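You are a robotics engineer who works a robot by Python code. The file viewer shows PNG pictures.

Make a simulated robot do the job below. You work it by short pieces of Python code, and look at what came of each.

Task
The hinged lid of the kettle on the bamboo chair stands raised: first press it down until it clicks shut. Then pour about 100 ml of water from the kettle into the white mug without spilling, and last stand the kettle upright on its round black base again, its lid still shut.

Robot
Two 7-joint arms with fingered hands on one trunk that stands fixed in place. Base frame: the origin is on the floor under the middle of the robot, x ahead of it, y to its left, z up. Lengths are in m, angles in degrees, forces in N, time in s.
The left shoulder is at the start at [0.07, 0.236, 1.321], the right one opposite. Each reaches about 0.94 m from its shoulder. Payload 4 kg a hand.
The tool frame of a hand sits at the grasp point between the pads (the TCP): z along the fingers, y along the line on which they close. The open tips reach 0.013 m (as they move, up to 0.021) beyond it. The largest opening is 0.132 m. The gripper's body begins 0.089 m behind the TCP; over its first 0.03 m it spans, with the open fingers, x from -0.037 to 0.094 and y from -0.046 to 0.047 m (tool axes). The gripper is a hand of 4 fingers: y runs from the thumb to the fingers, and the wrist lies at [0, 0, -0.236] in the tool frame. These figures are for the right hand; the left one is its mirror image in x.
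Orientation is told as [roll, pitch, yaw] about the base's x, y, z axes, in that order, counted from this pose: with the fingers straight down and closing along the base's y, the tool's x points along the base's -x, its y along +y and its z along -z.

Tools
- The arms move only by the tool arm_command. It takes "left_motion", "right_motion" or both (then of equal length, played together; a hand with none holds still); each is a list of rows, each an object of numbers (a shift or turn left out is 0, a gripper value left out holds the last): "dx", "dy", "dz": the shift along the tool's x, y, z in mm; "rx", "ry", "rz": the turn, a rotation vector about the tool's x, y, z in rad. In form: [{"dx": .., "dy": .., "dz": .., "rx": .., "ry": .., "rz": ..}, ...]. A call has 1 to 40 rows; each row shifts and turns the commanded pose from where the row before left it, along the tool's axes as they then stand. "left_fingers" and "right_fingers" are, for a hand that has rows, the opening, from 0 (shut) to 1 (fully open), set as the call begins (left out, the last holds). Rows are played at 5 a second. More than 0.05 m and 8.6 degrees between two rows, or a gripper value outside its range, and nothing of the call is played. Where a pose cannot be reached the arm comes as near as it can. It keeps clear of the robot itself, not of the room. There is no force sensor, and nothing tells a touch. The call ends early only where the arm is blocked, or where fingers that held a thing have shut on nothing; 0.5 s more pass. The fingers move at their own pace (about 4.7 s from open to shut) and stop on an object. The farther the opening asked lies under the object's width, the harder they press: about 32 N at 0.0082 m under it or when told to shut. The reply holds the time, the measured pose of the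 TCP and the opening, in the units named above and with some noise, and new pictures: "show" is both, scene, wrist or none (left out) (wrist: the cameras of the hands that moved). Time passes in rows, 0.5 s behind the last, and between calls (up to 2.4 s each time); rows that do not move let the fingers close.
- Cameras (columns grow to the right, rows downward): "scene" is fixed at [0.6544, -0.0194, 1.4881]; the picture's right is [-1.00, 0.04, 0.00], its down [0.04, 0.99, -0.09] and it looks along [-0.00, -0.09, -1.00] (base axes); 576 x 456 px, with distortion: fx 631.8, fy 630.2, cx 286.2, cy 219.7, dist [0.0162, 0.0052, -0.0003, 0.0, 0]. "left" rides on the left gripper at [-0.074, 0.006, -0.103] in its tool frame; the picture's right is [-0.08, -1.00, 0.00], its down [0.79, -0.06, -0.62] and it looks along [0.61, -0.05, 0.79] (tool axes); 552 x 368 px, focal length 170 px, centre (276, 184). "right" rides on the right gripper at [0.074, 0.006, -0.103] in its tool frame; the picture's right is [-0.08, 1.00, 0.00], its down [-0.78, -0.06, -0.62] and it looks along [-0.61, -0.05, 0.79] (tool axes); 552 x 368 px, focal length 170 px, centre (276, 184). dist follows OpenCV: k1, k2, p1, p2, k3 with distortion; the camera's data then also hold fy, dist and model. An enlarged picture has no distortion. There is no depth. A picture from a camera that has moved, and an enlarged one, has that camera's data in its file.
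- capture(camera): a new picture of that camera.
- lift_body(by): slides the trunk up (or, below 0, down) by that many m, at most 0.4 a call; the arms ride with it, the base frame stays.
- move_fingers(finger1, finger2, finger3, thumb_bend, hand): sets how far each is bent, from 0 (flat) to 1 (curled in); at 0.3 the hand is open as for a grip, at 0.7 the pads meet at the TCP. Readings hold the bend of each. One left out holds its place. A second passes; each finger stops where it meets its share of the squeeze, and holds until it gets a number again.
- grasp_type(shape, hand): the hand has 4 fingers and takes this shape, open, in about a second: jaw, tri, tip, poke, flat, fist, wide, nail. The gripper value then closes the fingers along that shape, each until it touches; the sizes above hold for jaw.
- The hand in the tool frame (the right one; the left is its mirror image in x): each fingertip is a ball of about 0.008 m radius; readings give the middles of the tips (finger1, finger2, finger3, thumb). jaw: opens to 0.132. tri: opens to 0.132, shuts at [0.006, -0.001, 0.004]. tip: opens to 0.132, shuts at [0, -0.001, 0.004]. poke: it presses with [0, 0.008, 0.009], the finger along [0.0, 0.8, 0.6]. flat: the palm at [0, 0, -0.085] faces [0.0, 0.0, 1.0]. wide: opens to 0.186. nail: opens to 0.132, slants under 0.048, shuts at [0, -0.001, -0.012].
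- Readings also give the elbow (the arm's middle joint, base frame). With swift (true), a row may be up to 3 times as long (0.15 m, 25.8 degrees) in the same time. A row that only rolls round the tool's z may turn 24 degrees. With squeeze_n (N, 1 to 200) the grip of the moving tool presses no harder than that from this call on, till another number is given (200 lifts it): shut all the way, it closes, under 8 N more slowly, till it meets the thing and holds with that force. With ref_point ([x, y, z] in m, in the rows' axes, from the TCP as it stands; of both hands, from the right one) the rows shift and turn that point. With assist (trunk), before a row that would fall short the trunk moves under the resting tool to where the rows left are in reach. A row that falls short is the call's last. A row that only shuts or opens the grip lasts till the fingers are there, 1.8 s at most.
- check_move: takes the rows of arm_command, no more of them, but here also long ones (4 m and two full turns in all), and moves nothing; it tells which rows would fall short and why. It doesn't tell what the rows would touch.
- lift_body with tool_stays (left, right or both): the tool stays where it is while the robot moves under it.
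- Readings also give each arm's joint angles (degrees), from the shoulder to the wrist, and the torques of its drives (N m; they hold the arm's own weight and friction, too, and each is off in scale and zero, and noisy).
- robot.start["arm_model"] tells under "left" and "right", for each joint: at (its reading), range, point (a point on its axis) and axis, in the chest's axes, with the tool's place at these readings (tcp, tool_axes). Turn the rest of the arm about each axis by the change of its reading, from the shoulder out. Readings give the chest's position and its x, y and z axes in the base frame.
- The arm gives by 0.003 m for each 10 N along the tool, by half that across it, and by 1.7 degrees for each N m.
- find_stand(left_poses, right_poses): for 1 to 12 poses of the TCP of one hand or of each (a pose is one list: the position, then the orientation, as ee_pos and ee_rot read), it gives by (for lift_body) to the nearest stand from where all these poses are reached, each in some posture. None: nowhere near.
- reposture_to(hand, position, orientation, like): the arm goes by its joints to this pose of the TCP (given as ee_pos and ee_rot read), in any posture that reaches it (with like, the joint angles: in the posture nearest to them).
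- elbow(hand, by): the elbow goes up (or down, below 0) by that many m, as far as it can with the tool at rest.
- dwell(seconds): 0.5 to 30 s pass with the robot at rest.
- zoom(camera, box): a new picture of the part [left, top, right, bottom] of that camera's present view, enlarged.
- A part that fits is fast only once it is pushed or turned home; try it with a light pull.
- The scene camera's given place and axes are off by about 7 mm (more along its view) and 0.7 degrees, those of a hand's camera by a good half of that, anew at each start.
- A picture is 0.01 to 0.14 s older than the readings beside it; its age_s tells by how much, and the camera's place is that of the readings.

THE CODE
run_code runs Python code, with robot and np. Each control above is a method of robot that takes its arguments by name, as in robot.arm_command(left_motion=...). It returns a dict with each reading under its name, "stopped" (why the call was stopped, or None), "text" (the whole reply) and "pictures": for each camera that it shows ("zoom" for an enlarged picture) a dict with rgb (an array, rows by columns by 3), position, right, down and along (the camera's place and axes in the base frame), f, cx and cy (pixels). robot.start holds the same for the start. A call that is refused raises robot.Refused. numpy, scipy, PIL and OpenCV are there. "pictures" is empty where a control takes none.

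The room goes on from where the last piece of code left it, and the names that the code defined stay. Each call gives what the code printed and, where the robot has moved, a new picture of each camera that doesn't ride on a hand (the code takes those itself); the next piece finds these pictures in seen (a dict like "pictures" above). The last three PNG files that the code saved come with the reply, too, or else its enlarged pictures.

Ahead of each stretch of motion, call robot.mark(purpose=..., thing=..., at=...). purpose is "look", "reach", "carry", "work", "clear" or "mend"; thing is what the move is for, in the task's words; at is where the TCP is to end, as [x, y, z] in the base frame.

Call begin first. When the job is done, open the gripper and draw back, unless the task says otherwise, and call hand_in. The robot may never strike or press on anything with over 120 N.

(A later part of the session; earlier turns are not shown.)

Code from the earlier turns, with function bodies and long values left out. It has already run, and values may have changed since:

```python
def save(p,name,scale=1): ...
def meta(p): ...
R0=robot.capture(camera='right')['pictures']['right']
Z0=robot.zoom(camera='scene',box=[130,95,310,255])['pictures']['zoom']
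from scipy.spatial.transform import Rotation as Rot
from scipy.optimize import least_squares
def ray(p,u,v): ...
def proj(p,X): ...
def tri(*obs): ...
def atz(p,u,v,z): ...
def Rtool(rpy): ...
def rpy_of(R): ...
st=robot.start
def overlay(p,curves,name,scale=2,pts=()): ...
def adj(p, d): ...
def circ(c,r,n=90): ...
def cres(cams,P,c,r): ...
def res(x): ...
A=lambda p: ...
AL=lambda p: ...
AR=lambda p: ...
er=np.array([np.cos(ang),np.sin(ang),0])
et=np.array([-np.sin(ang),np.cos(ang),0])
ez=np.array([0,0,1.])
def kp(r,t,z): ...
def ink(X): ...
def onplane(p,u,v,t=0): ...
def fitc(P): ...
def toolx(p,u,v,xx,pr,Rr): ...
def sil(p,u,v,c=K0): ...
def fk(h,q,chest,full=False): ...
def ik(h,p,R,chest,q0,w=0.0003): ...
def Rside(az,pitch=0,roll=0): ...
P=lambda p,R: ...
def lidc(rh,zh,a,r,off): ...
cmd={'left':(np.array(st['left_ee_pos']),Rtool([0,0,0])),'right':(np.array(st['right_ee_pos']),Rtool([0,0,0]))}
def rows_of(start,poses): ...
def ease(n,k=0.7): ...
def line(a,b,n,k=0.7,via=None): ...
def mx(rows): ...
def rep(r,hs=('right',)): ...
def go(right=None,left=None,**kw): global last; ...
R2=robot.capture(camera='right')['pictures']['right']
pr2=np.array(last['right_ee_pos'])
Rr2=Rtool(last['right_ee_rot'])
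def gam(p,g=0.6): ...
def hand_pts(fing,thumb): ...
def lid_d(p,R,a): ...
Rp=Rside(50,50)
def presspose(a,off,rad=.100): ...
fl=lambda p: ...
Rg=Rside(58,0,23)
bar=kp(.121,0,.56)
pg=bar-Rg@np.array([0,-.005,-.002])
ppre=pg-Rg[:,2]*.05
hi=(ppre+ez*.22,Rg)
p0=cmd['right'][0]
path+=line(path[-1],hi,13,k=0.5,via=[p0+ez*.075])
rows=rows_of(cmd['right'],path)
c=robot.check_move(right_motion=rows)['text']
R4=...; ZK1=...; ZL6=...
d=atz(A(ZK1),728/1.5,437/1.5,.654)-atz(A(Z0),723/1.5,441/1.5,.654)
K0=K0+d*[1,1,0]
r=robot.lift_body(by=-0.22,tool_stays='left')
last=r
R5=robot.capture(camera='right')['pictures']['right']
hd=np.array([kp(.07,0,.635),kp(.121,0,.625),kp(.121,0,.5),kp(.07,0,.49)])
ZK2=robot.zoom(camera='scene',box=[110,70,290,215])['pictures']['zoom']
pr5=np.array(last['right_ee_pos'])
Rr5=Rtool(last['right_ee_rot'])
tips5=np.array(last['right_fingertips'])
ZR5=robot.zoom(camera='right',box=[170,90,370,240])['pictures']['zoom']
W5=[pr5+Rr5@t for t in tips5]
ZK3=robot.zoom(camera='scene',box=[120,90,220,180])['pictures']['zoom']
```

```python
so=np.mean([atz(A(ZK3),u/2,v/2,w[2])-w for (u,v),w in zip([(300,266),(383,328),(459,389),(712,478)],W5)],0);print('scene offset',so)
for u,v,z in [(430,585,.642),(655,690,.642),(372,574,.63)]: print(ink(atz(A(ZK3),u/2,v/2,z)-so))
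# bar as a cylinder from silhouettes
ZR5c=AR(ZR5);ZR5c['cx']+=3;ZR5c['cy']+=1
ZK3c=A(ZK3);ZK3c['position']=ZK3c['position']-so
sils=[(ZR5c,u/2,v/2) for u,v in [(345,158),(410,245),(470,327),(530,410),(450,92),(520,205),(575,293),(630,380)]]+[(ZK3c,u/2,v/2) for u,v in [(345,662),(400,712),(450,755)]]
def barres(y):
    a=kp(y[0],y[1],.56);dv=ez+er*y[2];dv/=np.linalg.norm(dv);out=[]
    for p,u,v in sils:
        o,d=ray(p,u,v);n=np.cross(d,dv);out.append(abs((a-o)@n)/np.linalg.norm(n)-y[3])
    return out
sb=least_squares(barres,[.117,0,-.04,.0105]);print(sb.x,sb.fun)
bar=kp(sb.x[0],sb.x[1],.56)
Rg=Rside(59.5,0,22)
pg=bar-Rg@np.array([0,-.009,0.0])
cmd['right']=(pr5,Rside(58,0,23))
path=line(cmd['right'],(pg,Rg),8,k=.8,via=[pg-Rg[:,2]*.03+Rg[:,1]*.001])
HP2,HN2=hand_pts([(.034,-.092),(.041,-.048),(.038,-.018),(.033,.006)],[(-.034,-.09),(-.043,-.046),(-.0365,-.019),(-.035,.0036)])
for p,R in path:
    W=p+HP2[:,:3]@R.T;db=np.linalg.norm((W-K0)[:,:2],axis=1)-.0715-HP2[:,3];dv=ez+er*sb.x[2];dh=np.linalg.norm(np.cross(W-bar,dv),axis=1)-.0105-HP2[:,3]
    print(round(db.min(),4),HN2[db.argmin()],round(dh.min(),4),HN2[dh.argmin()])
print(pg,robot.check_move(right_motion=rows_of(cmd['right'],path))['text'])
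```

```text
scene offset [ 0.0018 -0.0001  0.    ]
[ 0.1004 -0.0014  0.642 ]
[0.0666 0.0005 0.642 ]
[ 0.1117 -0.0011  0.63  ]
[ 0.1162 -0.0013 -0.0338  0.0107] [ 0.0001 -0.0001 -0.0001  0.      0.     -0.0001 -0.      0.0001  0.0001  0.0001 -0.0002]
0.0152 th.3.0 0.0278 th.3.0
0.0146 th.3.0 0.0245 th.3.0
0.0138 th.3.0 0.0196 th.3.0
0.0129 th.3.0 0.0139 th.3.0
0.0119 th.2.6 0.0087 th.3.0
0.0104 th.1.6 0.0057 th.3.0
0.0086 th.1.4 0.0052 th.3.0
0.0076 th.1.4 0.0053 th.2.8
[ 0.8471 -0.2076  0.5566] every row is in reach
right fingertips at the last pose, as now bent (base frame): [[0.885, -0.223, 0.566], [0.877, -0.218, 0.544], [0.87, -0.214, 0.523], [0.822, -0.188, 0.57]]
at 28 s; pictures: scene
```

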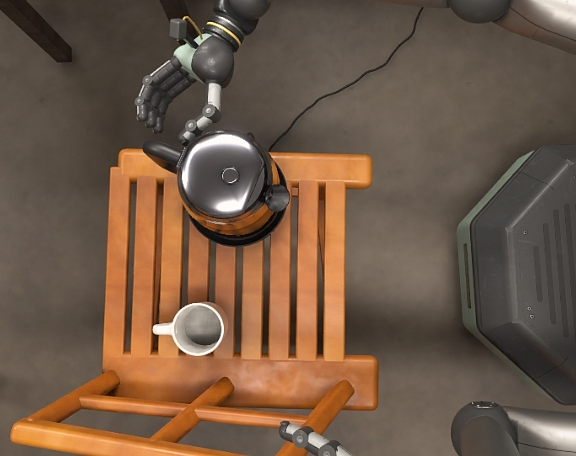

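```python
pg=bar-Rg@np.array([0,-.008,0.0])
path=line(cmd['right'],(pg,Rg),7,k=.8,via=[pg-Rg[:,2]*.03+Rg[:,1]*.001])
robot.mark(purpose='reach',thing='handle of the kettle',at=fl(pg))
r=go(right=path);tq0=np.array(r['right_joint torques'])
def tipsW(r): return [np.array(r['right_ee_pos'])+Rtool(r['right_ee_rot'])@np.array(t) for t in r['right_fingertips']]
ZR6=robot.zoom(camera='right',box=[170,90,370,240])['pictures']['zoom'];overlay(gam(AR(ZR6),.7),[],'a.png',2,tipsW(r))
ZK4=robot.zoom(camera='scene',box=[130,95,310,255])['pictures']['zoom'];overlay(gam(A(ZK4),.8),[],'b.png',1.5,tipsW(r))
R6=robot.capture(camera='right')['pictures']['right'];save(gam(R6,.7),'c.png',2)
```

```text
t 29.5 stopped None chest [0.004, -0.0009, 0.7002]
{'ee_pos': [0.8469, -0.209, 0.5571], 'ee_rot': [-90.4, 68.0, 149.4], 'finger_gap': 0.0487, 'shape': 'wide', 'bend': [0.55, 0.55, 0.54, 0.55], 'fingertips': [[0.0228, 0.033, 0.0062], [-0.0003, 0.033, 0.0059], [-0.0231, 0.034, 0.0061], [0.0002, -0.0348, 0.0036]], 'joint angles': [77.1, 25.9, -66.9, 21.2, -34.8, 60.4, 158.0], 'joint torques': [25.31, -0.88, 4.18, 4.05, 1.1, 0.96, 0.03], 'elbow': [0.3901, -0.3637, 0.6397]}
right err mm [ 0.5509 -1.8298  0.0969] deg [ 0.129  -0.0762  0.2709]
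at 30 s; pictures: scene, a.png, b.png, c.png
```

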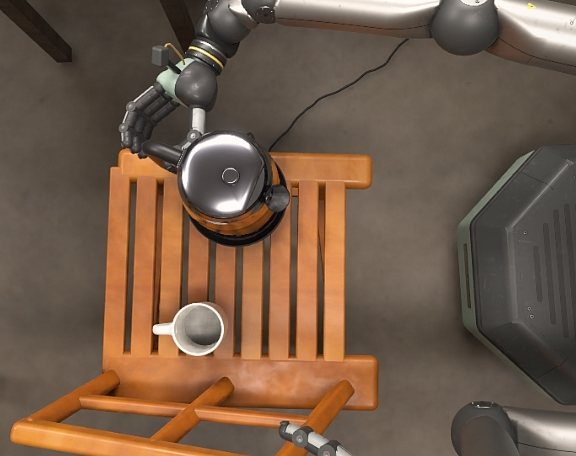

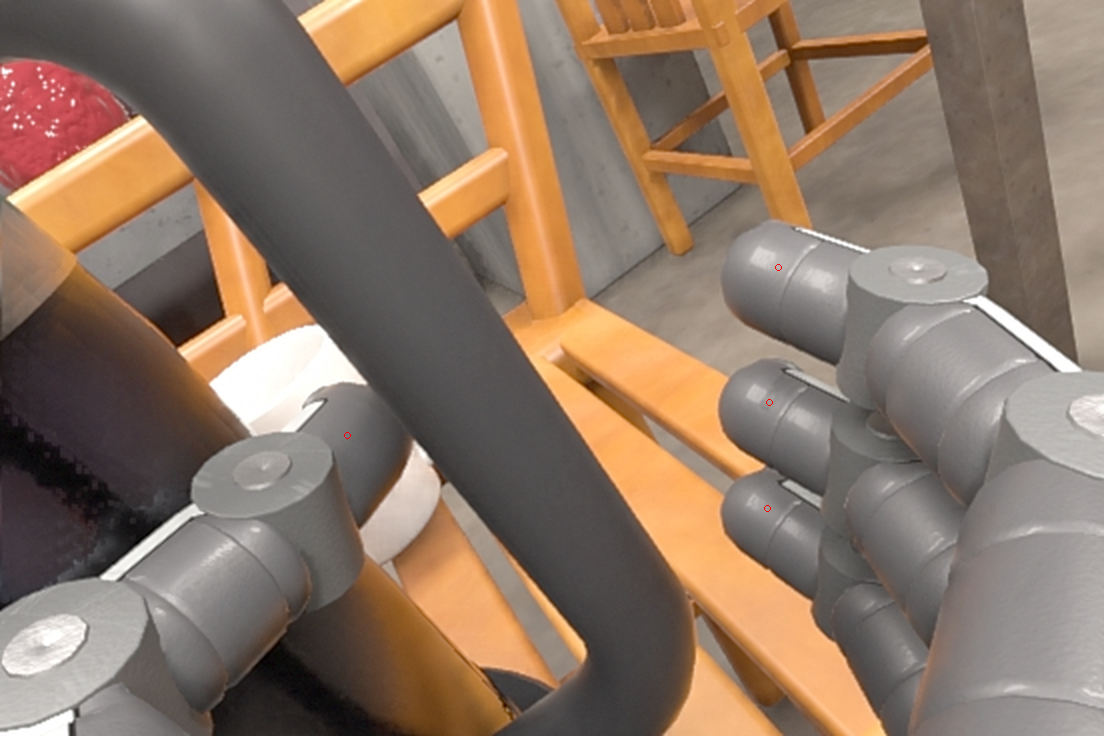

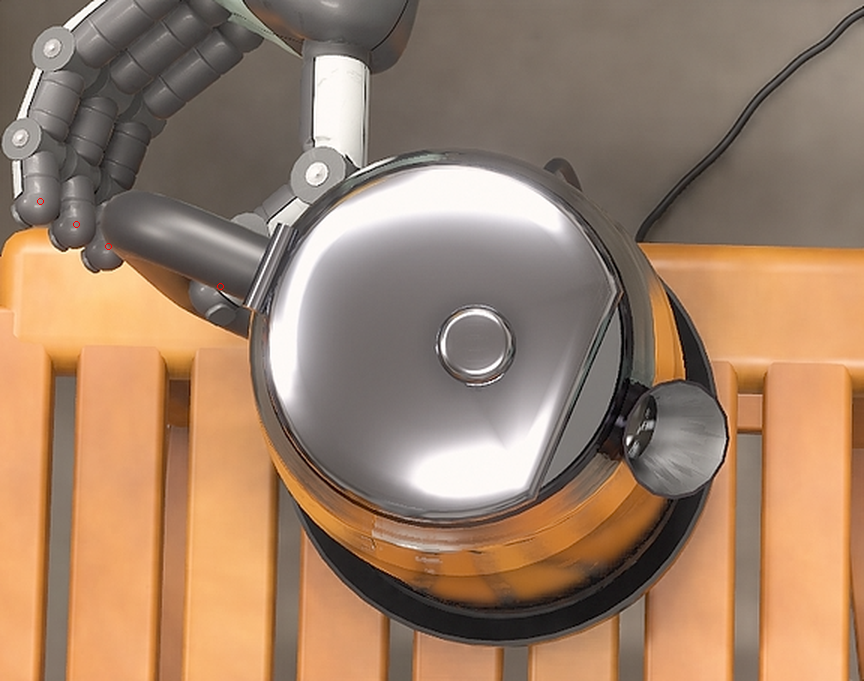

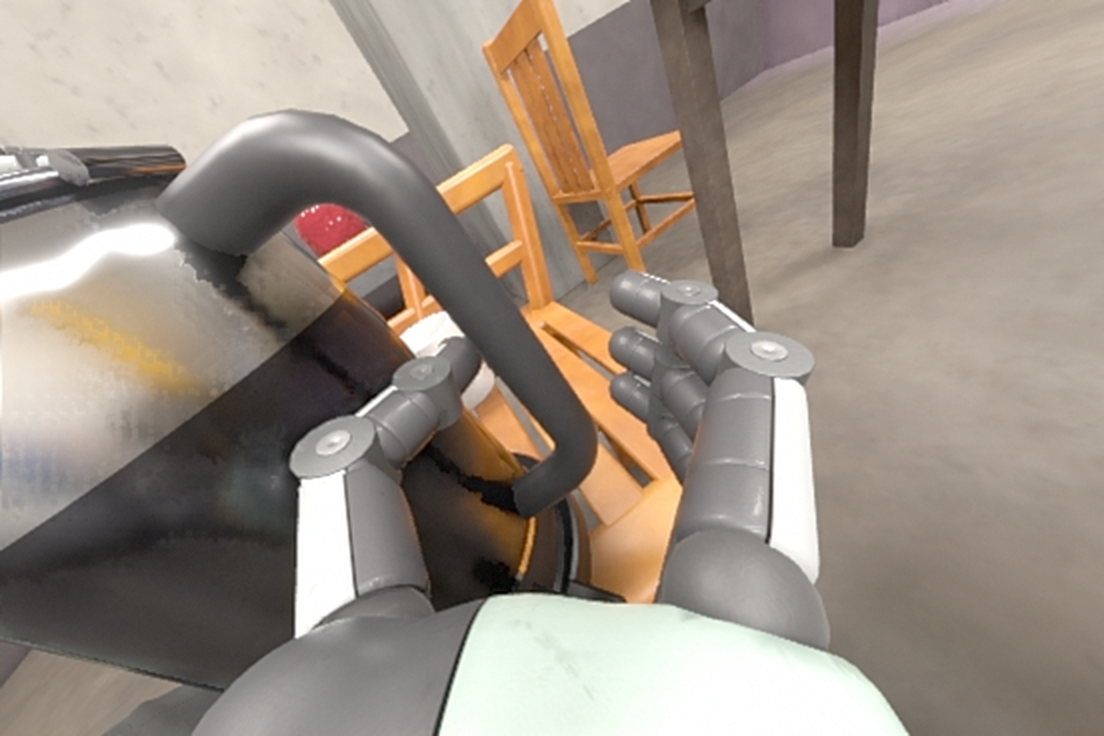

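```python
r=robot.move_fingers(finger1=0.82,finger2=0.75,finger3=0.68,thumb_bend=0.64,hand='right');rep(r);last=r
r=robot.zoom(camera='right',box=[170,90,370,240]);ZR7=r['pictures']['zoom'];save(gam(ZR7,.7),'a.png',2);print(r['text'])
ZK5=robot.zoom(camera='scene',box=[130,95,310,255])['pictures']['zoom'];save(gam(ZK5,.8),'b.png',1.5)
R7=robot.capture(camera='right')['pictures']['right'];save(gam(R7,.7),'c.png',2)
```

```text
t 30.8 stopped None chest [0.0041, -0.0007, 0.7002]
{'ee_pos': [0.8483, -0.2071, 0.5578], 'ee_rot': [-90.3, 68.3, 149.2], 'finger_gap': 0.0214, 'shape': 'fingers', 'bend': [0.77, 0.71, 0.65, 0.62], 'fingertips': [[0.0228, -0.0016, -0.0063], [0.0003, 0.0073, 0.003], [-0.0233, 0.0149, 0.0068], [-0.0002, -0.0274, 0.0062]], 'joint angles': [76.9, 25.9, -66.5, 21.5, -34.8, 59.8, 157.5], 'joint torques': [23.58, 1.11, 4.37, 3.72, 0.38, 0.92, 0.12], 'elbow': [0.3919, -0.3601, 0.6393]}
2.45 times; it has an f, cx and cy of its own
at 31 s; pictures: scene, a.png, b.png, c.png
```

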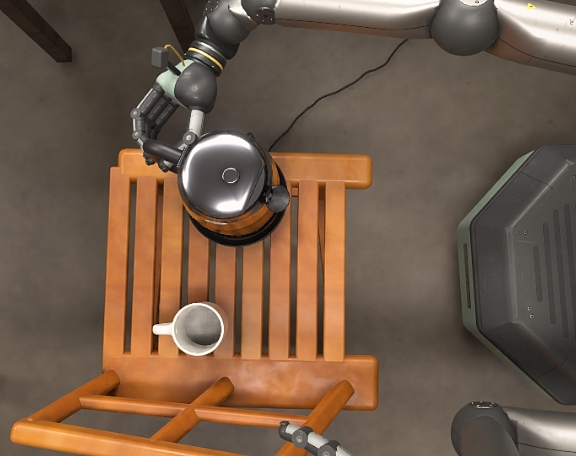

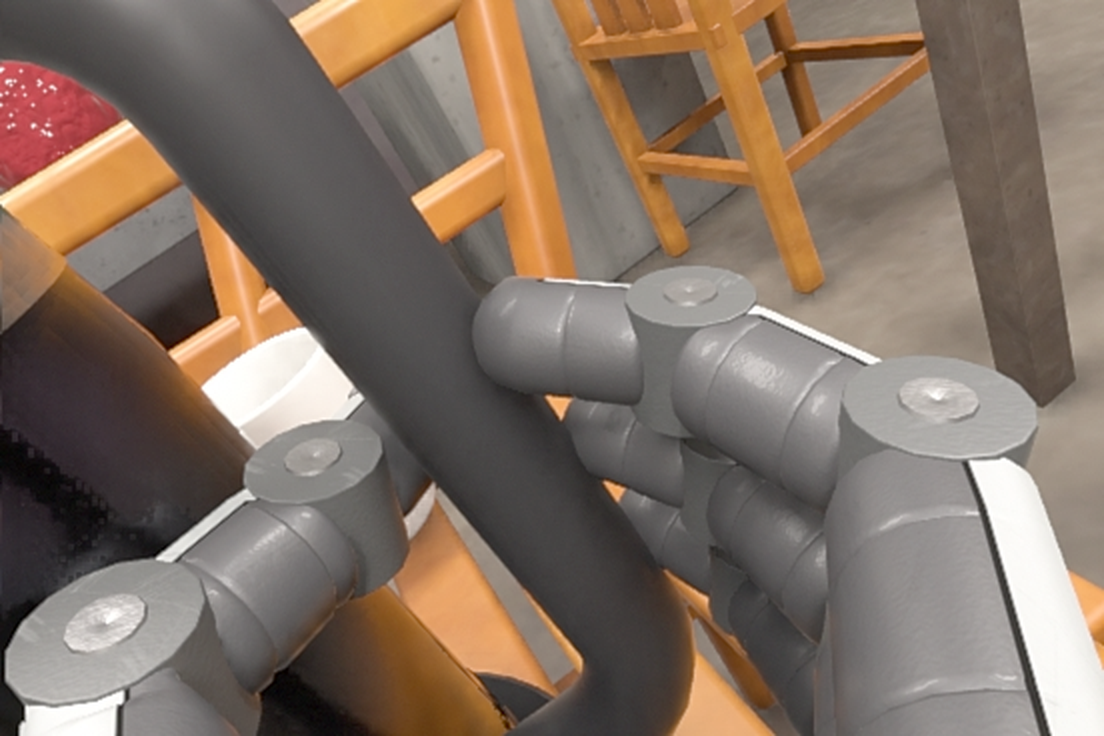

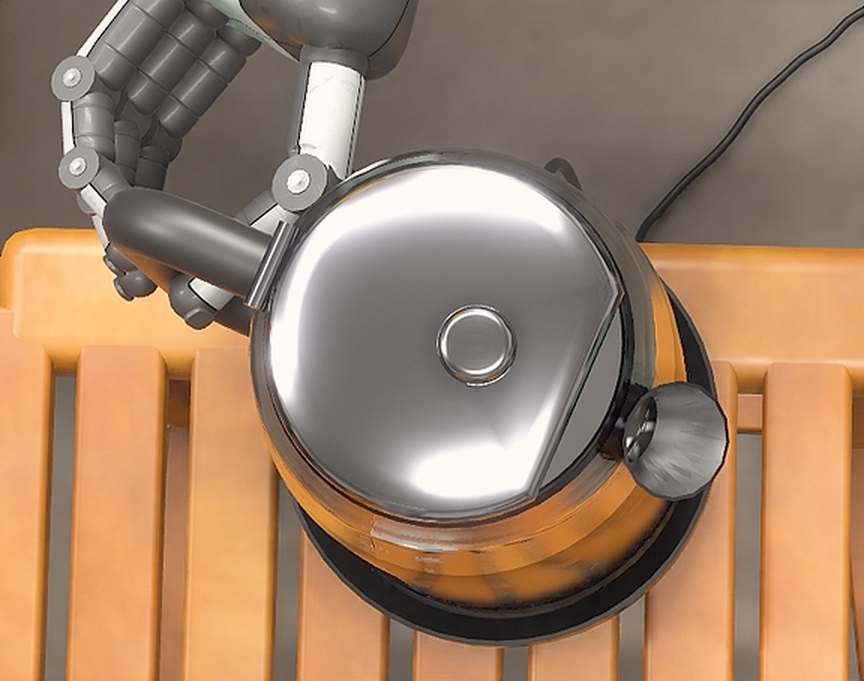

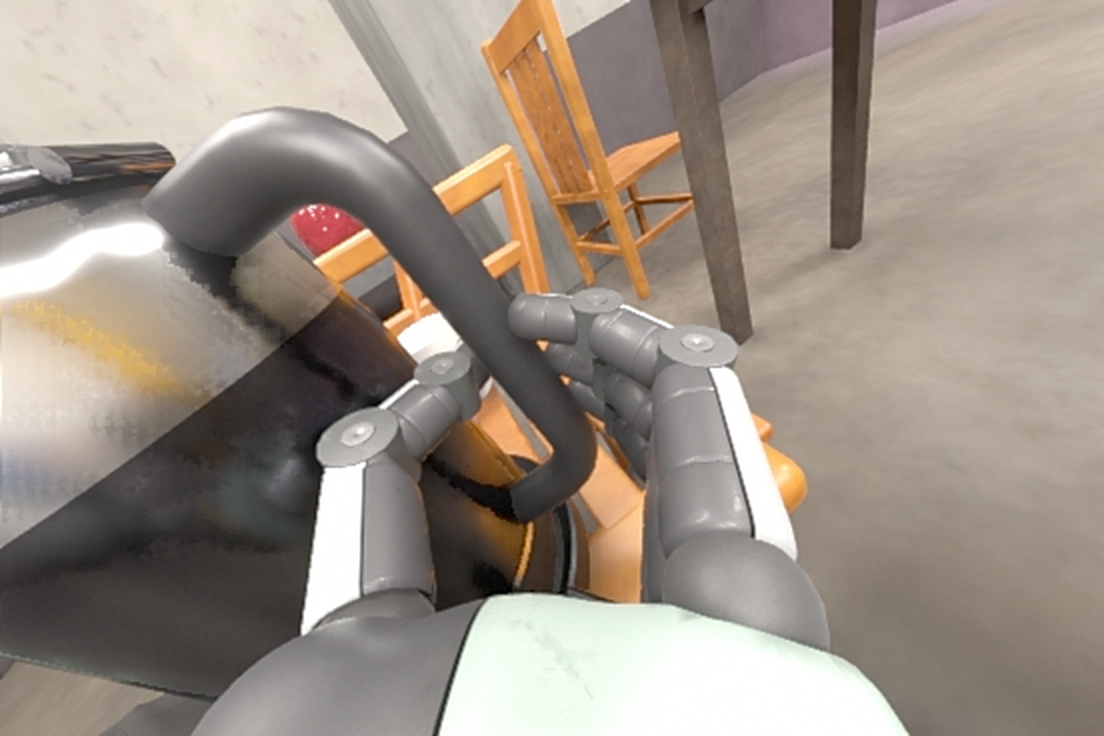

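```python
G0=last; cmdG=cmd['right']
def rotw(pose,axis,deg,c):
    Q=Rot.from_rotvec(np.array(axis)*np.radians(deg)).as_matrix();return c+Q@(pose[0]-c),Q@pose[1]
path=[]
for h,a in [(.001,.4),(.003,1.2),(.006,2.2),(.010,3),(.015,3),(.020,3),(.023,3)]:
    p,R=rotw(cmdG,et,a,bar);path.append((p+ez*h,R))
robot.mark(purpose='carry',thing='kettle',at=fl(path[-1][0]))
r=go(right=path)
ZR8=robot.zoom(camera='right',box=[170,90,370,240])['pictures']['zoom']
R8=robot.capture(camera='right')['pictures']['right'];save(gam(R8,.7),'a.png',2)
ZK6=robot.zoom(camera='scene',box=[130,95,310,255])['pictures']['zoom'];save(gam(ZK6,.8),'b.png',1.5)
ZL7=robot.zoom(camera='left',box=[380,110,552,270])['pictures']['zoom'];overlay(gam(AL(ZL7)),[circ(K0+ez*.685,.057)],'c.png',2)
```

```text
t 32.7 stopped None chest [0.0042, -0.0006, 0.7002]
{'ee_pos': [0.8481, -0.2045, 0.58], 'ee_rot': [-89.4, 64.9, 150.0], 'finger_gap': 0.0144, 'shape': 'fingers', 'bend': [0.84, 0.75, 0.72, 0.66], 'fingertips': [[0.0232, -0.0144, -0.0156], [-0.0003, -0.0027, -0.0015], [-0.023, 0.0032, 0.0027], [0.0004, -0.0163, 0.0038]], 'joint angles': [78.3, 27.2, -63.0, 24.2, -40.3, 56.0, 158.3], 'joint torques': [25.92, 2.09, 4.8, 3.57, 0.93, 1.21, -0.03], 'elbow': [0.3883, -0.3718, 0.6528]}
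right err mm [1.903  2.6015 0.3787] deg [ 0.1188  0.065  -0.0524]
at 33 s; pictures: scene, a.png, b.png, c.png
```

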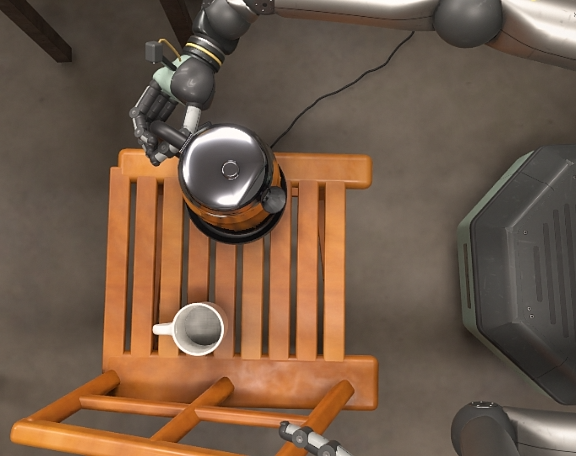

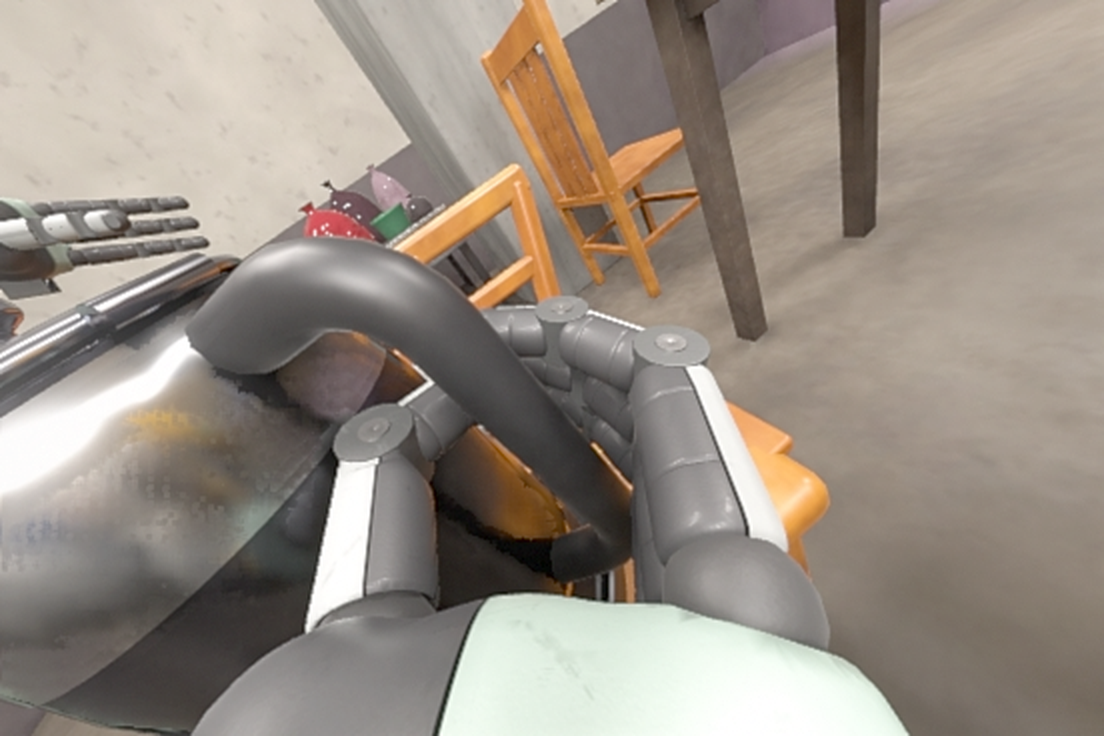

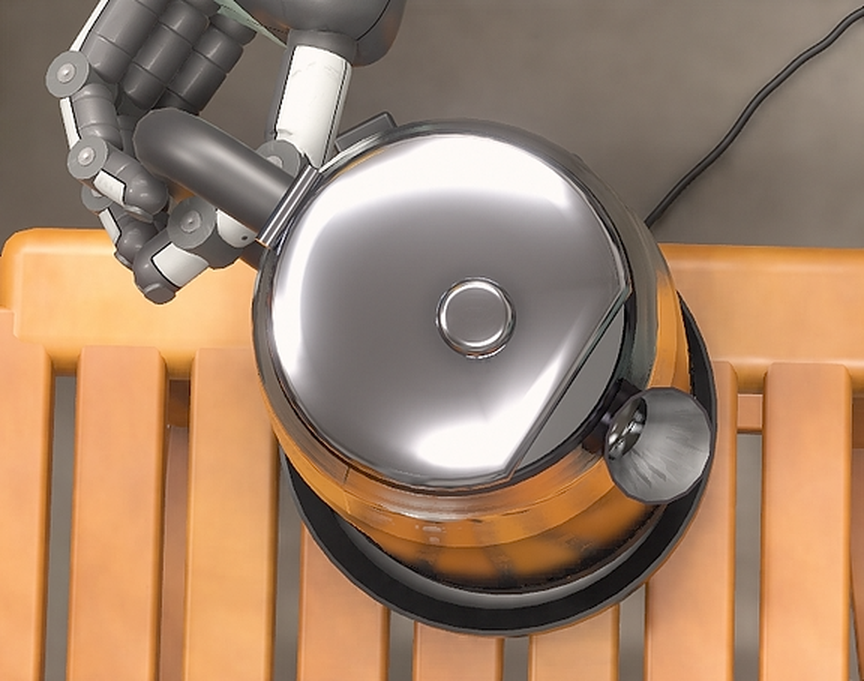

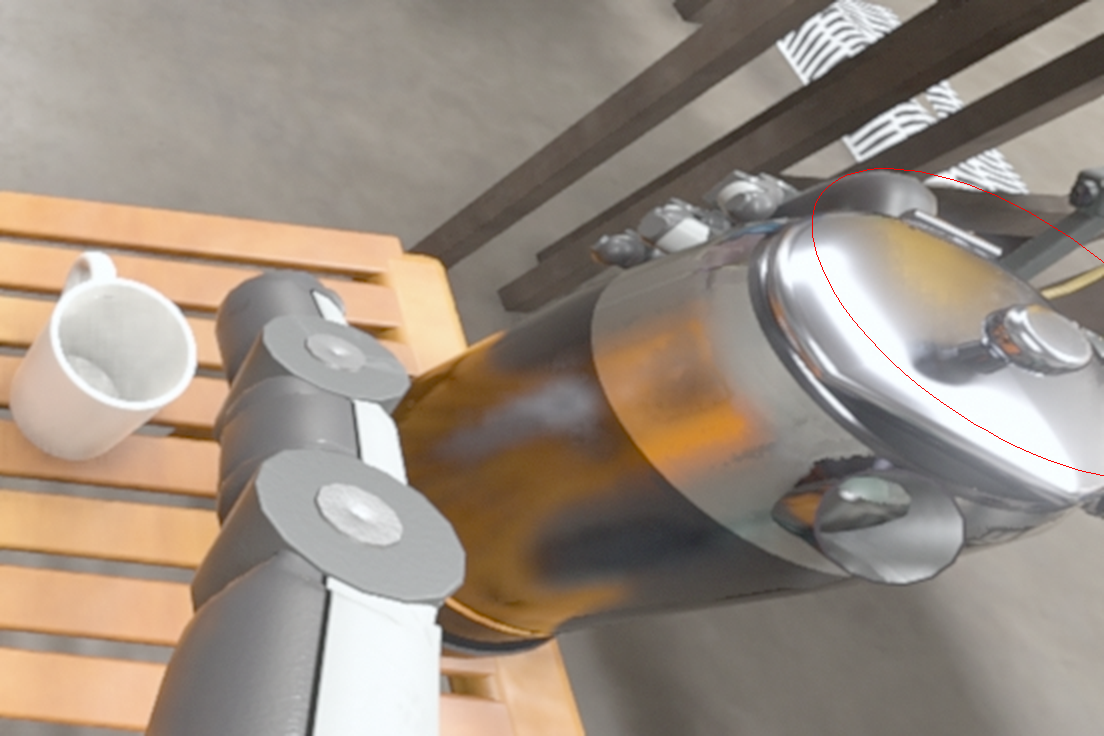

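```python
pr8=np.array(last['right_ee_pos']);Rr8=Rtool(last['right_ee_rot'])
# right camera in the tool frame (nominal + fitted offset)
def toolcam(p):
    q=dict(p);q['position']=np.array([0.074,0.006,-0.103])
    Ms=[Rtool(rr['right_ee_rot']).T@np.stack([pp['right'],pp['down'],pp['along']],1) for rr,pp in CAL]
    q['position']=np.mean([Rtool(rr['right_ee_rot']).T@(pp['position']-rr['right_ee_pos']) for rr,pp in CAL],0)
    q['right'],q['down'],q['along']=Rot.from_matrix(Ms).mean().as_matrix().T
    return AR(q)
CAL=[(st,R0),(G0,R7),(last,R8),({'right_ee_rot':rpy_of(Rr5),'right_ee_pos':pr5},R5),({'right_ee_rot':rpy_of(Rr2),'right_ee_pos':pr2},R2)]
print(toolcam(R8)['position'])
def tx(p,u,v,xx):
    o,d=ray(toolcam(p),u/2,v/2);return (o+d*(xx-o[0])/d[0])[1:]
for nm,p,a,b in [('.3',R0,(803,360),(780,293)),('.55',R5,(768,349),(689,292)),('.72',R2,(679,346),(598,295)),('.77',R7,(697,343),(596,300)),('.84',R8,(670,343),(561,306))]:
    print(nm,tx(p,*a,.034),tx(p,*b,.033))
print('thumb',tx(R8,373,430,.0125))
ZK7=robot.zoom(camera='scene',box=[125,85,225,175])['pictures']['zoom'];overlay(gam(A(ZK7)),[],'a.png',2,tipsW(last))
for z in (.662,.67): print(z,fitc([atz(A(ZK6),u/1.5,v/1.5,z) for u,v in [(455,133),(340,175),(271,310),(330,440),(450,487),(580,190),(625,275)]]),fitc([atz(A(ZK5),u/1.5,v/1.5,z) for u,v in [(445,163),(335,200),(268,340),(325,470),(450,519),(575,215),(615,280)]]))
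print('knob',tri((A(ZK6),475/1.5,317/1.5),(AL(ZL7),1042/2,340/2)),tri((A(ZK1),475/1.5,342/1.5),(AL(ZL6),992/2,358/2)))
print('hinge',atz(A(ZK6),290/1.5,207/1.5,.662),atz(A(ZK1),270/1.5,264/1.5,.662))
print('base',fitc([atz(A(ZK6),u/1.5,v/1.5,.425) for u,v in [(285,480),(330,565),(420,620),(510,637),(600,612),(680,540),(717,420),(690,312)]]),fitc([atz(A(ZK1),u/1.5,v/1.5,.425) for u,v in [(310,545),(390,620),(500,646),(600,622),(670,565),(716,400),(700,335),(660,277)]]))
ZR9=robot.zoom(camera='right',box=[180,190,360,310])['pictures']['zoom'];save(gam(ZR9,.5),'b.png',2)
ZL8=robot.zoom(camera='left',box=[385,205,475,265])['pictures']['zoom'];save(gam(ZL8,.5),'c.png',2)
```

```text
[ 0.0772  0.0089 -0.1053]
.3 [ 0.0548 -0.0521] [ 0.0661 -0.0223]
.55 [ 0.0502 -0.0479] [ 0.0437 -0.0181]
.72 [ 0.033  -0.0449] [ 0.0188 -0.016 ]
.77 [ 0.0371 -0.0442] [ 0.0179 -0.019 ]
.84 [ 0.0315 -0.0435] [ 0.0081 -0.0211]
thumb [-0.0436 -0.0443]
0.662 (array([ 0.7329, -0.1625]), np.float64(0.05543107309297891)) (array([ 0.7343, -0.1532]), np.float64(0.05578325412533116))
0.67 (array([ 0.7321, -0.1611]), np.float64(0.05489506112941436)) (array([ 0.7335, -0.1519]), np.float64(0.055243836612570575))
knob (array([ 0.7224, -0.1556,  0.6873]), [0.0006, 0.0006]) (array([ 0.7231, -0.148 ,  0.6865]), [0.0003, 0.0003])
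hinge [ 0.7818 -0.1969  0.662 ] [ 0.7886 -0.1792  0.662 ]
base (array([ 0.7383, -0.1598]), np.float64(0.08797136343992279)) (array([ 0.7381, -0.1562]), np.float64(0.08825721783666673))
at 33 s; pictures: a.png, b.png, c.png
```

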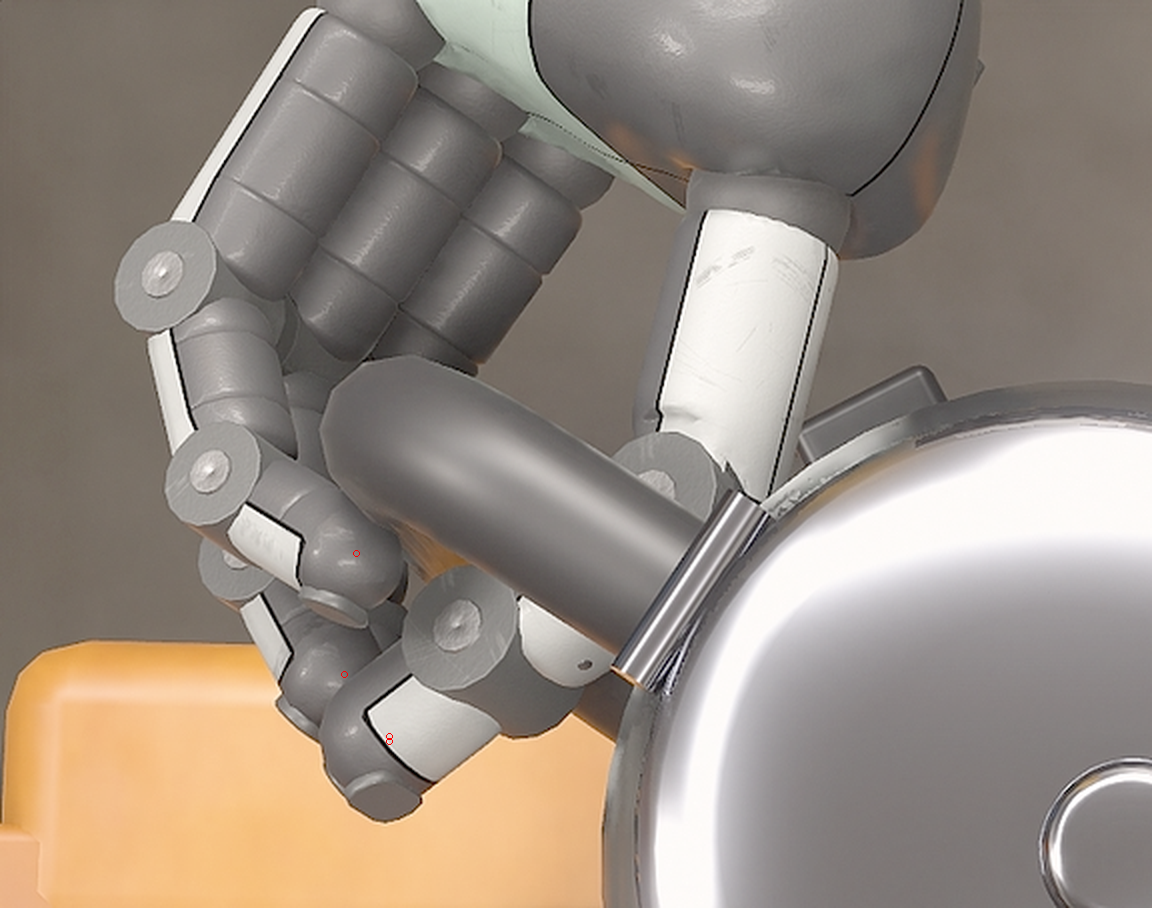

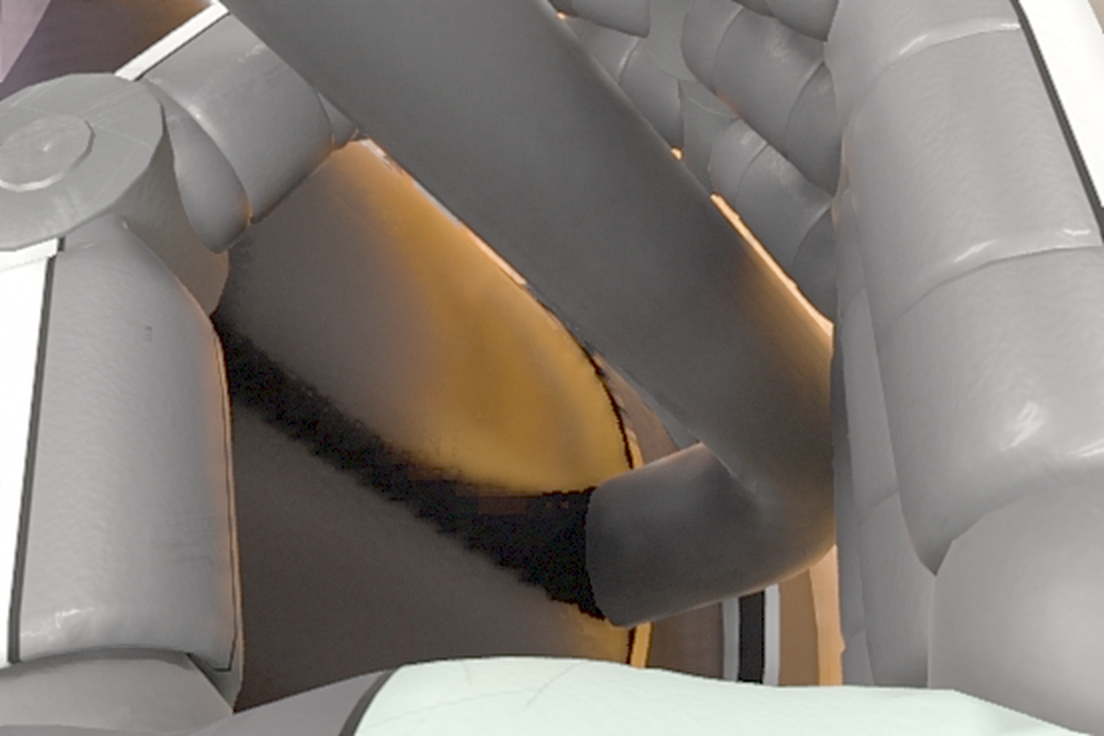

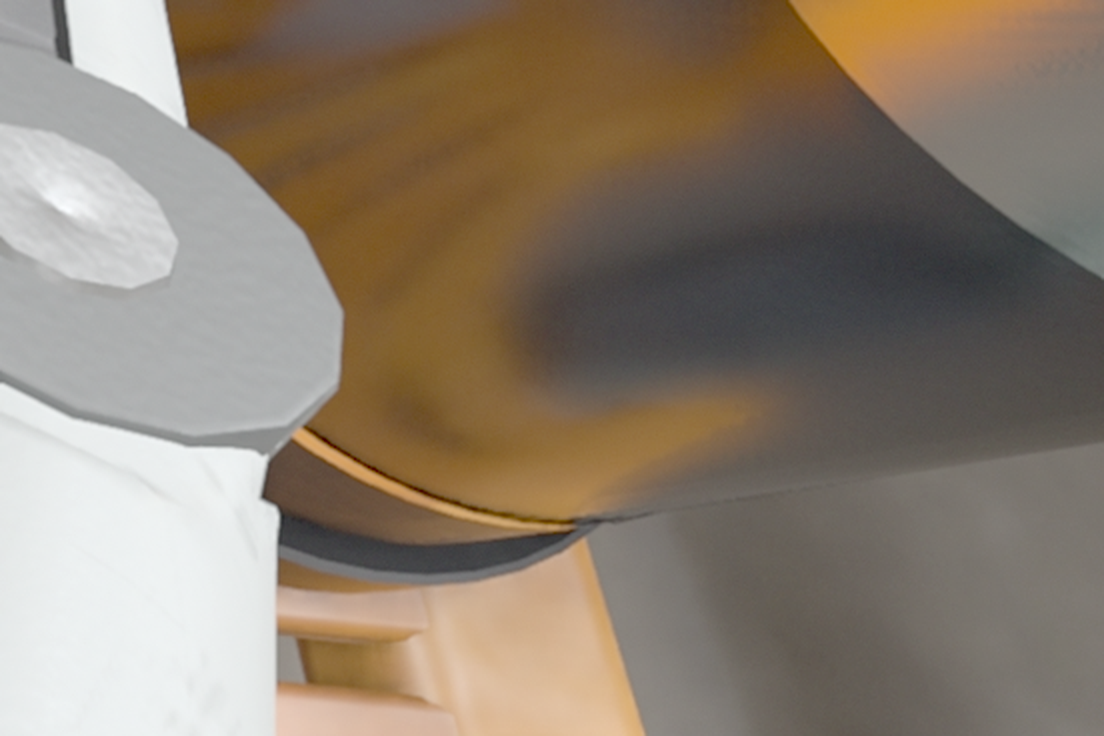

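```python
K0=np.array([0.7325,-0.1632,0]);ang=np.radians(-35.0)
er=np.array([np.cos(ang),np.sin(ang),0]); et=np.array([-np.sin(ang),np.cos(ang),0])
def worldcam(p,r):
    q=toolcam(p);R=Rtool(r['right_ee_rot'])
    q['position']=np.array(r['right_ee_pos'])+R@q['position']
    for k in ('right','down','along'): q[k]=R@q[k]
    return q
ZK7c=A(ZK7);ZK7c['position']=ZK7c['position']-np.array([.001,0,0])
W9=worldcam(ZR9,last);W8=worldcam(R8,last)
sils=[(W9,u/2,v/2) for u,v in [(240,18),(420,184),(560,318),(670,418),(560,15),(715,200),(780,278)]]+[(W8,u/2,v/2) for u,v in [(420,370),(480,310)]]
def barres2(y):
    return barres(y)+[ink(atz(ZK7c,u/2,v/2,z))[1]-y[1] for u,v,z in [(470,465,.642),(660,582,.642)]]+[(y[2]+.034)*.03,(y[3]-.0107)]
sb=least_squares(barres2,[.117,0,-.04,.0105]);print(sb.x,sb.fun)
bar=kp(sb.x[0],sb.x[1],.56);print('bar in tool',Rr8.T@(bar+ez*.02-pr8))
overlay(gam(W8,.7),[circ(K0+ez*.609,.070),np.array([bar-ez*.06,bar+ez*.06]),circ(K0+ez*.662,.057)],'a.png',2,tipsW(last))
FB=[.3,.55,.72,.84,1.02];FJ=np.array([[.0548,-.051,.066,-.021,.074,.005],[.047,-.047,.042,-.018,.033,.006],[.033,-.045,.019,-.016,.003,.003],[.0315,-.0435,.008,-.021,-.015,-.0156],[.029,-.044,-.002,-.036,-.02,-.052]])
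TB=[.3,.55,.66,.7];TJ=np.array([[-.059,-.049,-.071,-.019,-.075,.004],[-.047,-.046,-.037,-.019,-.034,.004],[-.042,-.044,-.023,-.02,-.015,.004],[-.037,-.045,-.017,-.021,-.008,.004]])
def handb(bf,bt):
    f=[np.interp(bf,FB,FJ[:,i]) for i in range(6)];t=[np.interp(bt,TB,TJ[:,i]) for i in range(6)]
    return hand_pts([(.034,-.092),f[0:2],f[2:4],f[4:6]],[(-.034,-.09),t[0:2],t[2:4],t[4:6]])
def clear(p,R,bf,bt):
    H,N=handb(bf,bt);W=p+H[:,:3]@R.T;db=np.linalg.norm((W-K0)[:,:2],axis=1)-.0715-H[:,3];dv=ez-er*.034;dh=np.linalg.norm(np.cross(W-bar,dv),axis=1)-.0107-H[:,3]
    return round(db.min(),4),N[db.argmin()],round(dh.min(),4),N[dh.argmin()]
print(clear(pr8,Rr8,.72,.66),clear(pr8,Rr8,.52,.52))
Rg2=Rside(61,0,16)
out=(bar-ez*.008-Rg2@np.array([0,-.012,.020]),Rg2)
cmd['right']=(pr8,Rr8)
path=line(cmd['right'],out,13,k=.9,via=[pr8+er*.008-et*.012-ez*.006])
for i,(p,R) in enumerate(path):
    b=max(.52,.68-(i+1.5)*.2*.12);print(Rr8.T@(p-pr8),b,clear(p,R,b,b))
print(robot.check_move(right_motion=rows_of(cmd['right'],path+[(bar-ez*.008-Rg2@np.array([0,-.004,-.016]),Rg2)]))['text'])
```

```text
[ 0.1178 -0.0001 -0.0336  0.0107] [-0.0002 -0.0002  0.0002  0.0001 -0.0001  0.0001  0.0001  0.     -0.0001  0.0002 -0.0002  0.     -0.    ]
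bar in tool [-0.0015 -0.0028 -0.0325]
(np.float64(0.0021), 'th.1.0', np.float64(-0.005), 'f3.1.6') (np.float64(-0.0029), 'th.1.0', np.float64(0.0135), 'f3.1.6')
[-0.0001  0.0004 -0.0005] 0.644 (np.float64(0.0019), 'th.1.0', np.float64(0.0017), 'th.2.0')
[-0.0004  0.0012 -0.0018] 0.6200000000000001 (np.float64(0.0019), 'th.1.0', np.float64(0.003), 'th.2.0')
[-0.001   0.0025 -0.0039] 0.5960000000000001 (np.float64(0.0025), 'th.1.0', np.float64(0.004), 'th.2.0')
[-0.0021  0.0042 -0.007 ] 0.5720000000000001 (np.float64(0.0036), 'th.1.0', np.float64(0.0049), 'th.2.0')
[-0.0038  0.0063 -0.0112] 0.548 (np.float64(0.0054), 'th.1.0', np.float64(0.0061), 'th.2.0')
[-0.0061  0.0086 -0.0164] 0.524 (np.float64(0.0067), 'th.1.4', np.float64(0.0082), 'th.2.2')
[-0.0089  0.0111 -0.0224] 0.52 (np.float64(0.0091), 'th.1.6', np.float64(0.0079), 'th.2.4')
[-0.0123  0.0136 -0.029 ] 0.52 (np.float64(0.0108), 'th.2.6', np.float64(0.0075), 'th.2.8')
[-0.0157  0.016  -0.0356] 0.52 (np.float64(0.0122), 'th.2.8', np.float64(0.0071), 'th.3.0')
[-0.0191  0.0181 -0.0418] 0.52 (np.float64(0.0134), 'th.3.0', np.float64(0.0076), 'th.3.0')
[-0.0219  0.0198 -0.0468] 0.52 (np.float64(0.0147), 'th.3.0', np.float64(0.0092), 'th.3.0')
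[-0.0238  0.021  -0.0504] 0.52 (np.float64(0.0156), 'th.3.0', np.float64(0.0109), 'th.3.0')
[-0.0248  0.0215 -0.052 ] 0.52 (np.float64(0.0161), 'th.3.0', np.float64(0.0117), 'th.3.0')
every row is in reach
right fingertips at the last pose, as now bent (base frame): [[0.825, -0.231, 0.576], [0.837, -0.221, 0.551], [0.837, -0.217, 0.528], [0.827, -0.211, 0.555]]
at 33 s; pictures: scene, a.png
```

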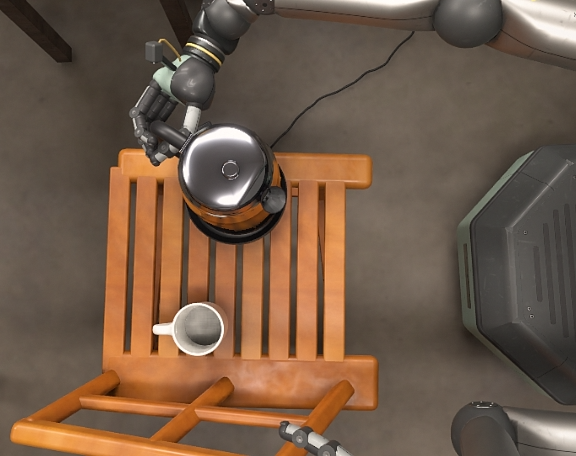

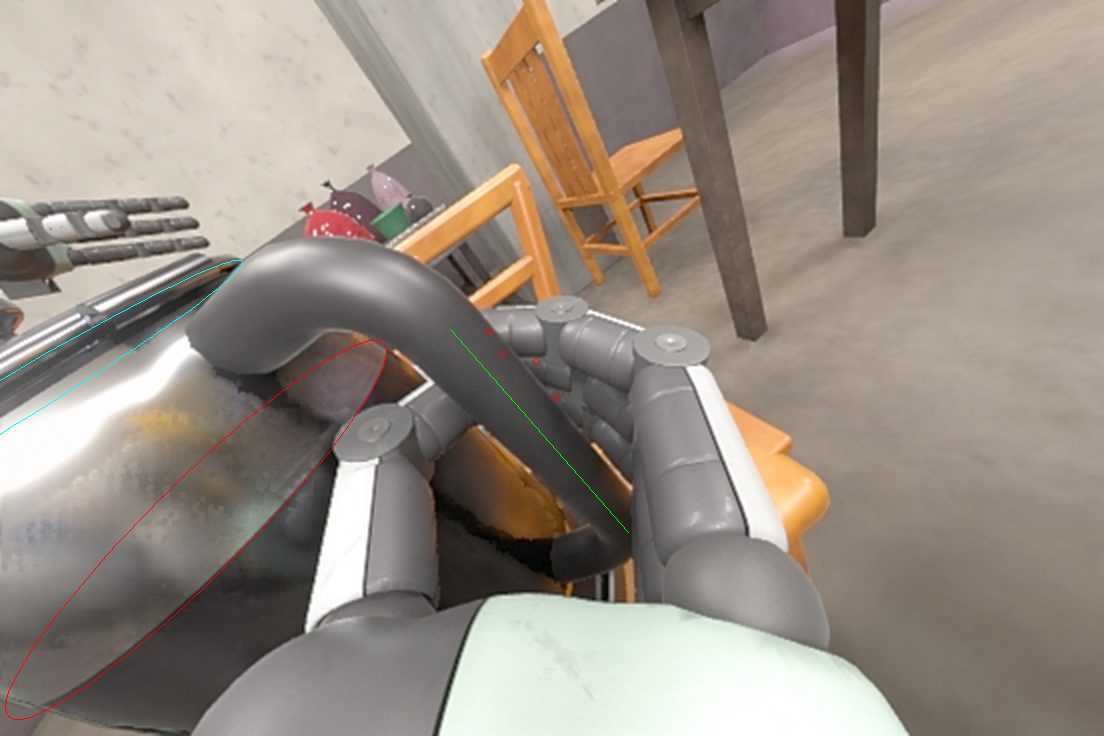

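```python
robot.mark(purpose='mend',thing='handle of the kettle',at=fl(out[0]))
r=robot.move_fingers(finger1=0.55,finger2=0.55,finger3=0.50,thumb_bend=0.52,hand='right');rep(r)
path=line(cmd['right'],out,8,k=.8,via=[pr8+er*.008-et*.012-ez*.006])
r=go(right=path)
r=robot.move_fingers(finger2=1.0,hand='right');rep(r);last=r
R10=robot.capture(camera='right')['pictures']['right'];overlay(gam(worldcam(R10,last),.7),[circ(K0+ez*.609,.070),np.array([bar-ez*.06,bar+ez*.06])],'a.png',2,tipsW(last))
ZK8=robot.zoom(camera='scene',box=[130,65,240,175])['pictures']['zoom'];overlay(gam(A(ZK8)),[],'b.png',2,tipsW(last))
```

```text
t 34.2 stopped None chest [0.0042, -0.001, 0.7002]
{'ee_pos': [0.8467, -0.2077, 0.5808], 'ee_rot': [-89.7, 64.8, 149.8], 'finger_gap': 0.0694, 'shape': 'fingers', 'bend': [0.55, 0.55, 0.5, 0.5], 'fingertips': [[0.0229, 0.0323, 0.0063], [-0.0001, 0.0323, 0.0054], [-0.0228, 0.0403, 0.0065], [-0.0001, -0.0495, 0.0018]], 'joint angles': [78.4, 27.3, -63.3, 23.9, -40.2, 56.6, 158.5], 'joint torques': [24.75, -1.33, 4.34, 5.81, 0.44, 1.5, -0.07], 'elbow': [0.3876, -0.3693, 0.6512]}
t 36.1 stopped None chest [0.0038, -0.0009, 0.7002]
{'ee_pos': [0.8281, -0.2574, 0.548], 'ee_rot': [-89.1, 74.0, 152.1], 'finger_gap': 0.0764, 'shape': 'fingers', 'bend': [0.55, 0.55, 0.5, 0.49], 'fingertips': [[0.0229, 0.0323, 0.0063], [-0.0001, 0.0323, 0.0054], [-0.0228, 0.0403, 0.0065], [0.0002, -0.0556, 0.0007]], 'joint angles': [77.4, 29.2, -73.8, 19.3, -30.2, 69.1, 156.5], 'joint torques': [25.21, 1.81, 4.12, 2.08, 1.08, 0.63, 0.05], 'elbow': [0.3824, -0.3811, 0.6394]}
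right err mm [-1.2129 -3.4355 -0.6924] deg [-0.2181  0.1182  0.2349]
t 37.4 stopped None chest [0.0038, -0.0009, 0.7002]
{'ee_pos': [0.8282, -0.2574, 0.548], 'ee_rot': [-89.0, 74.0, 152.1], 'finger_gap': 0.0765, 'shape': 'fingers', 'bend': [0.55, 0.86, 0.5, 0.49], 'fingertips': [[0.0229, 0.0323, 0.0063], [-0.0005, -0.0171, -0.0173], [-0.0228, 0.0403, 0.0065], [0.0002, -0.0556, 0.0007]], 'joint angles': [77.5, 29.2, -73.8, 19.3, -30.2, 69.1, 156.5], 'joint torques': [23.82, 1.72, 4.28, 2.64, 1.15, 0.57, 0.05], 'elbow': [0.3824, -0.3811, 0.6394]}
at 37 s; pictures: scene, a.png, b.png
```

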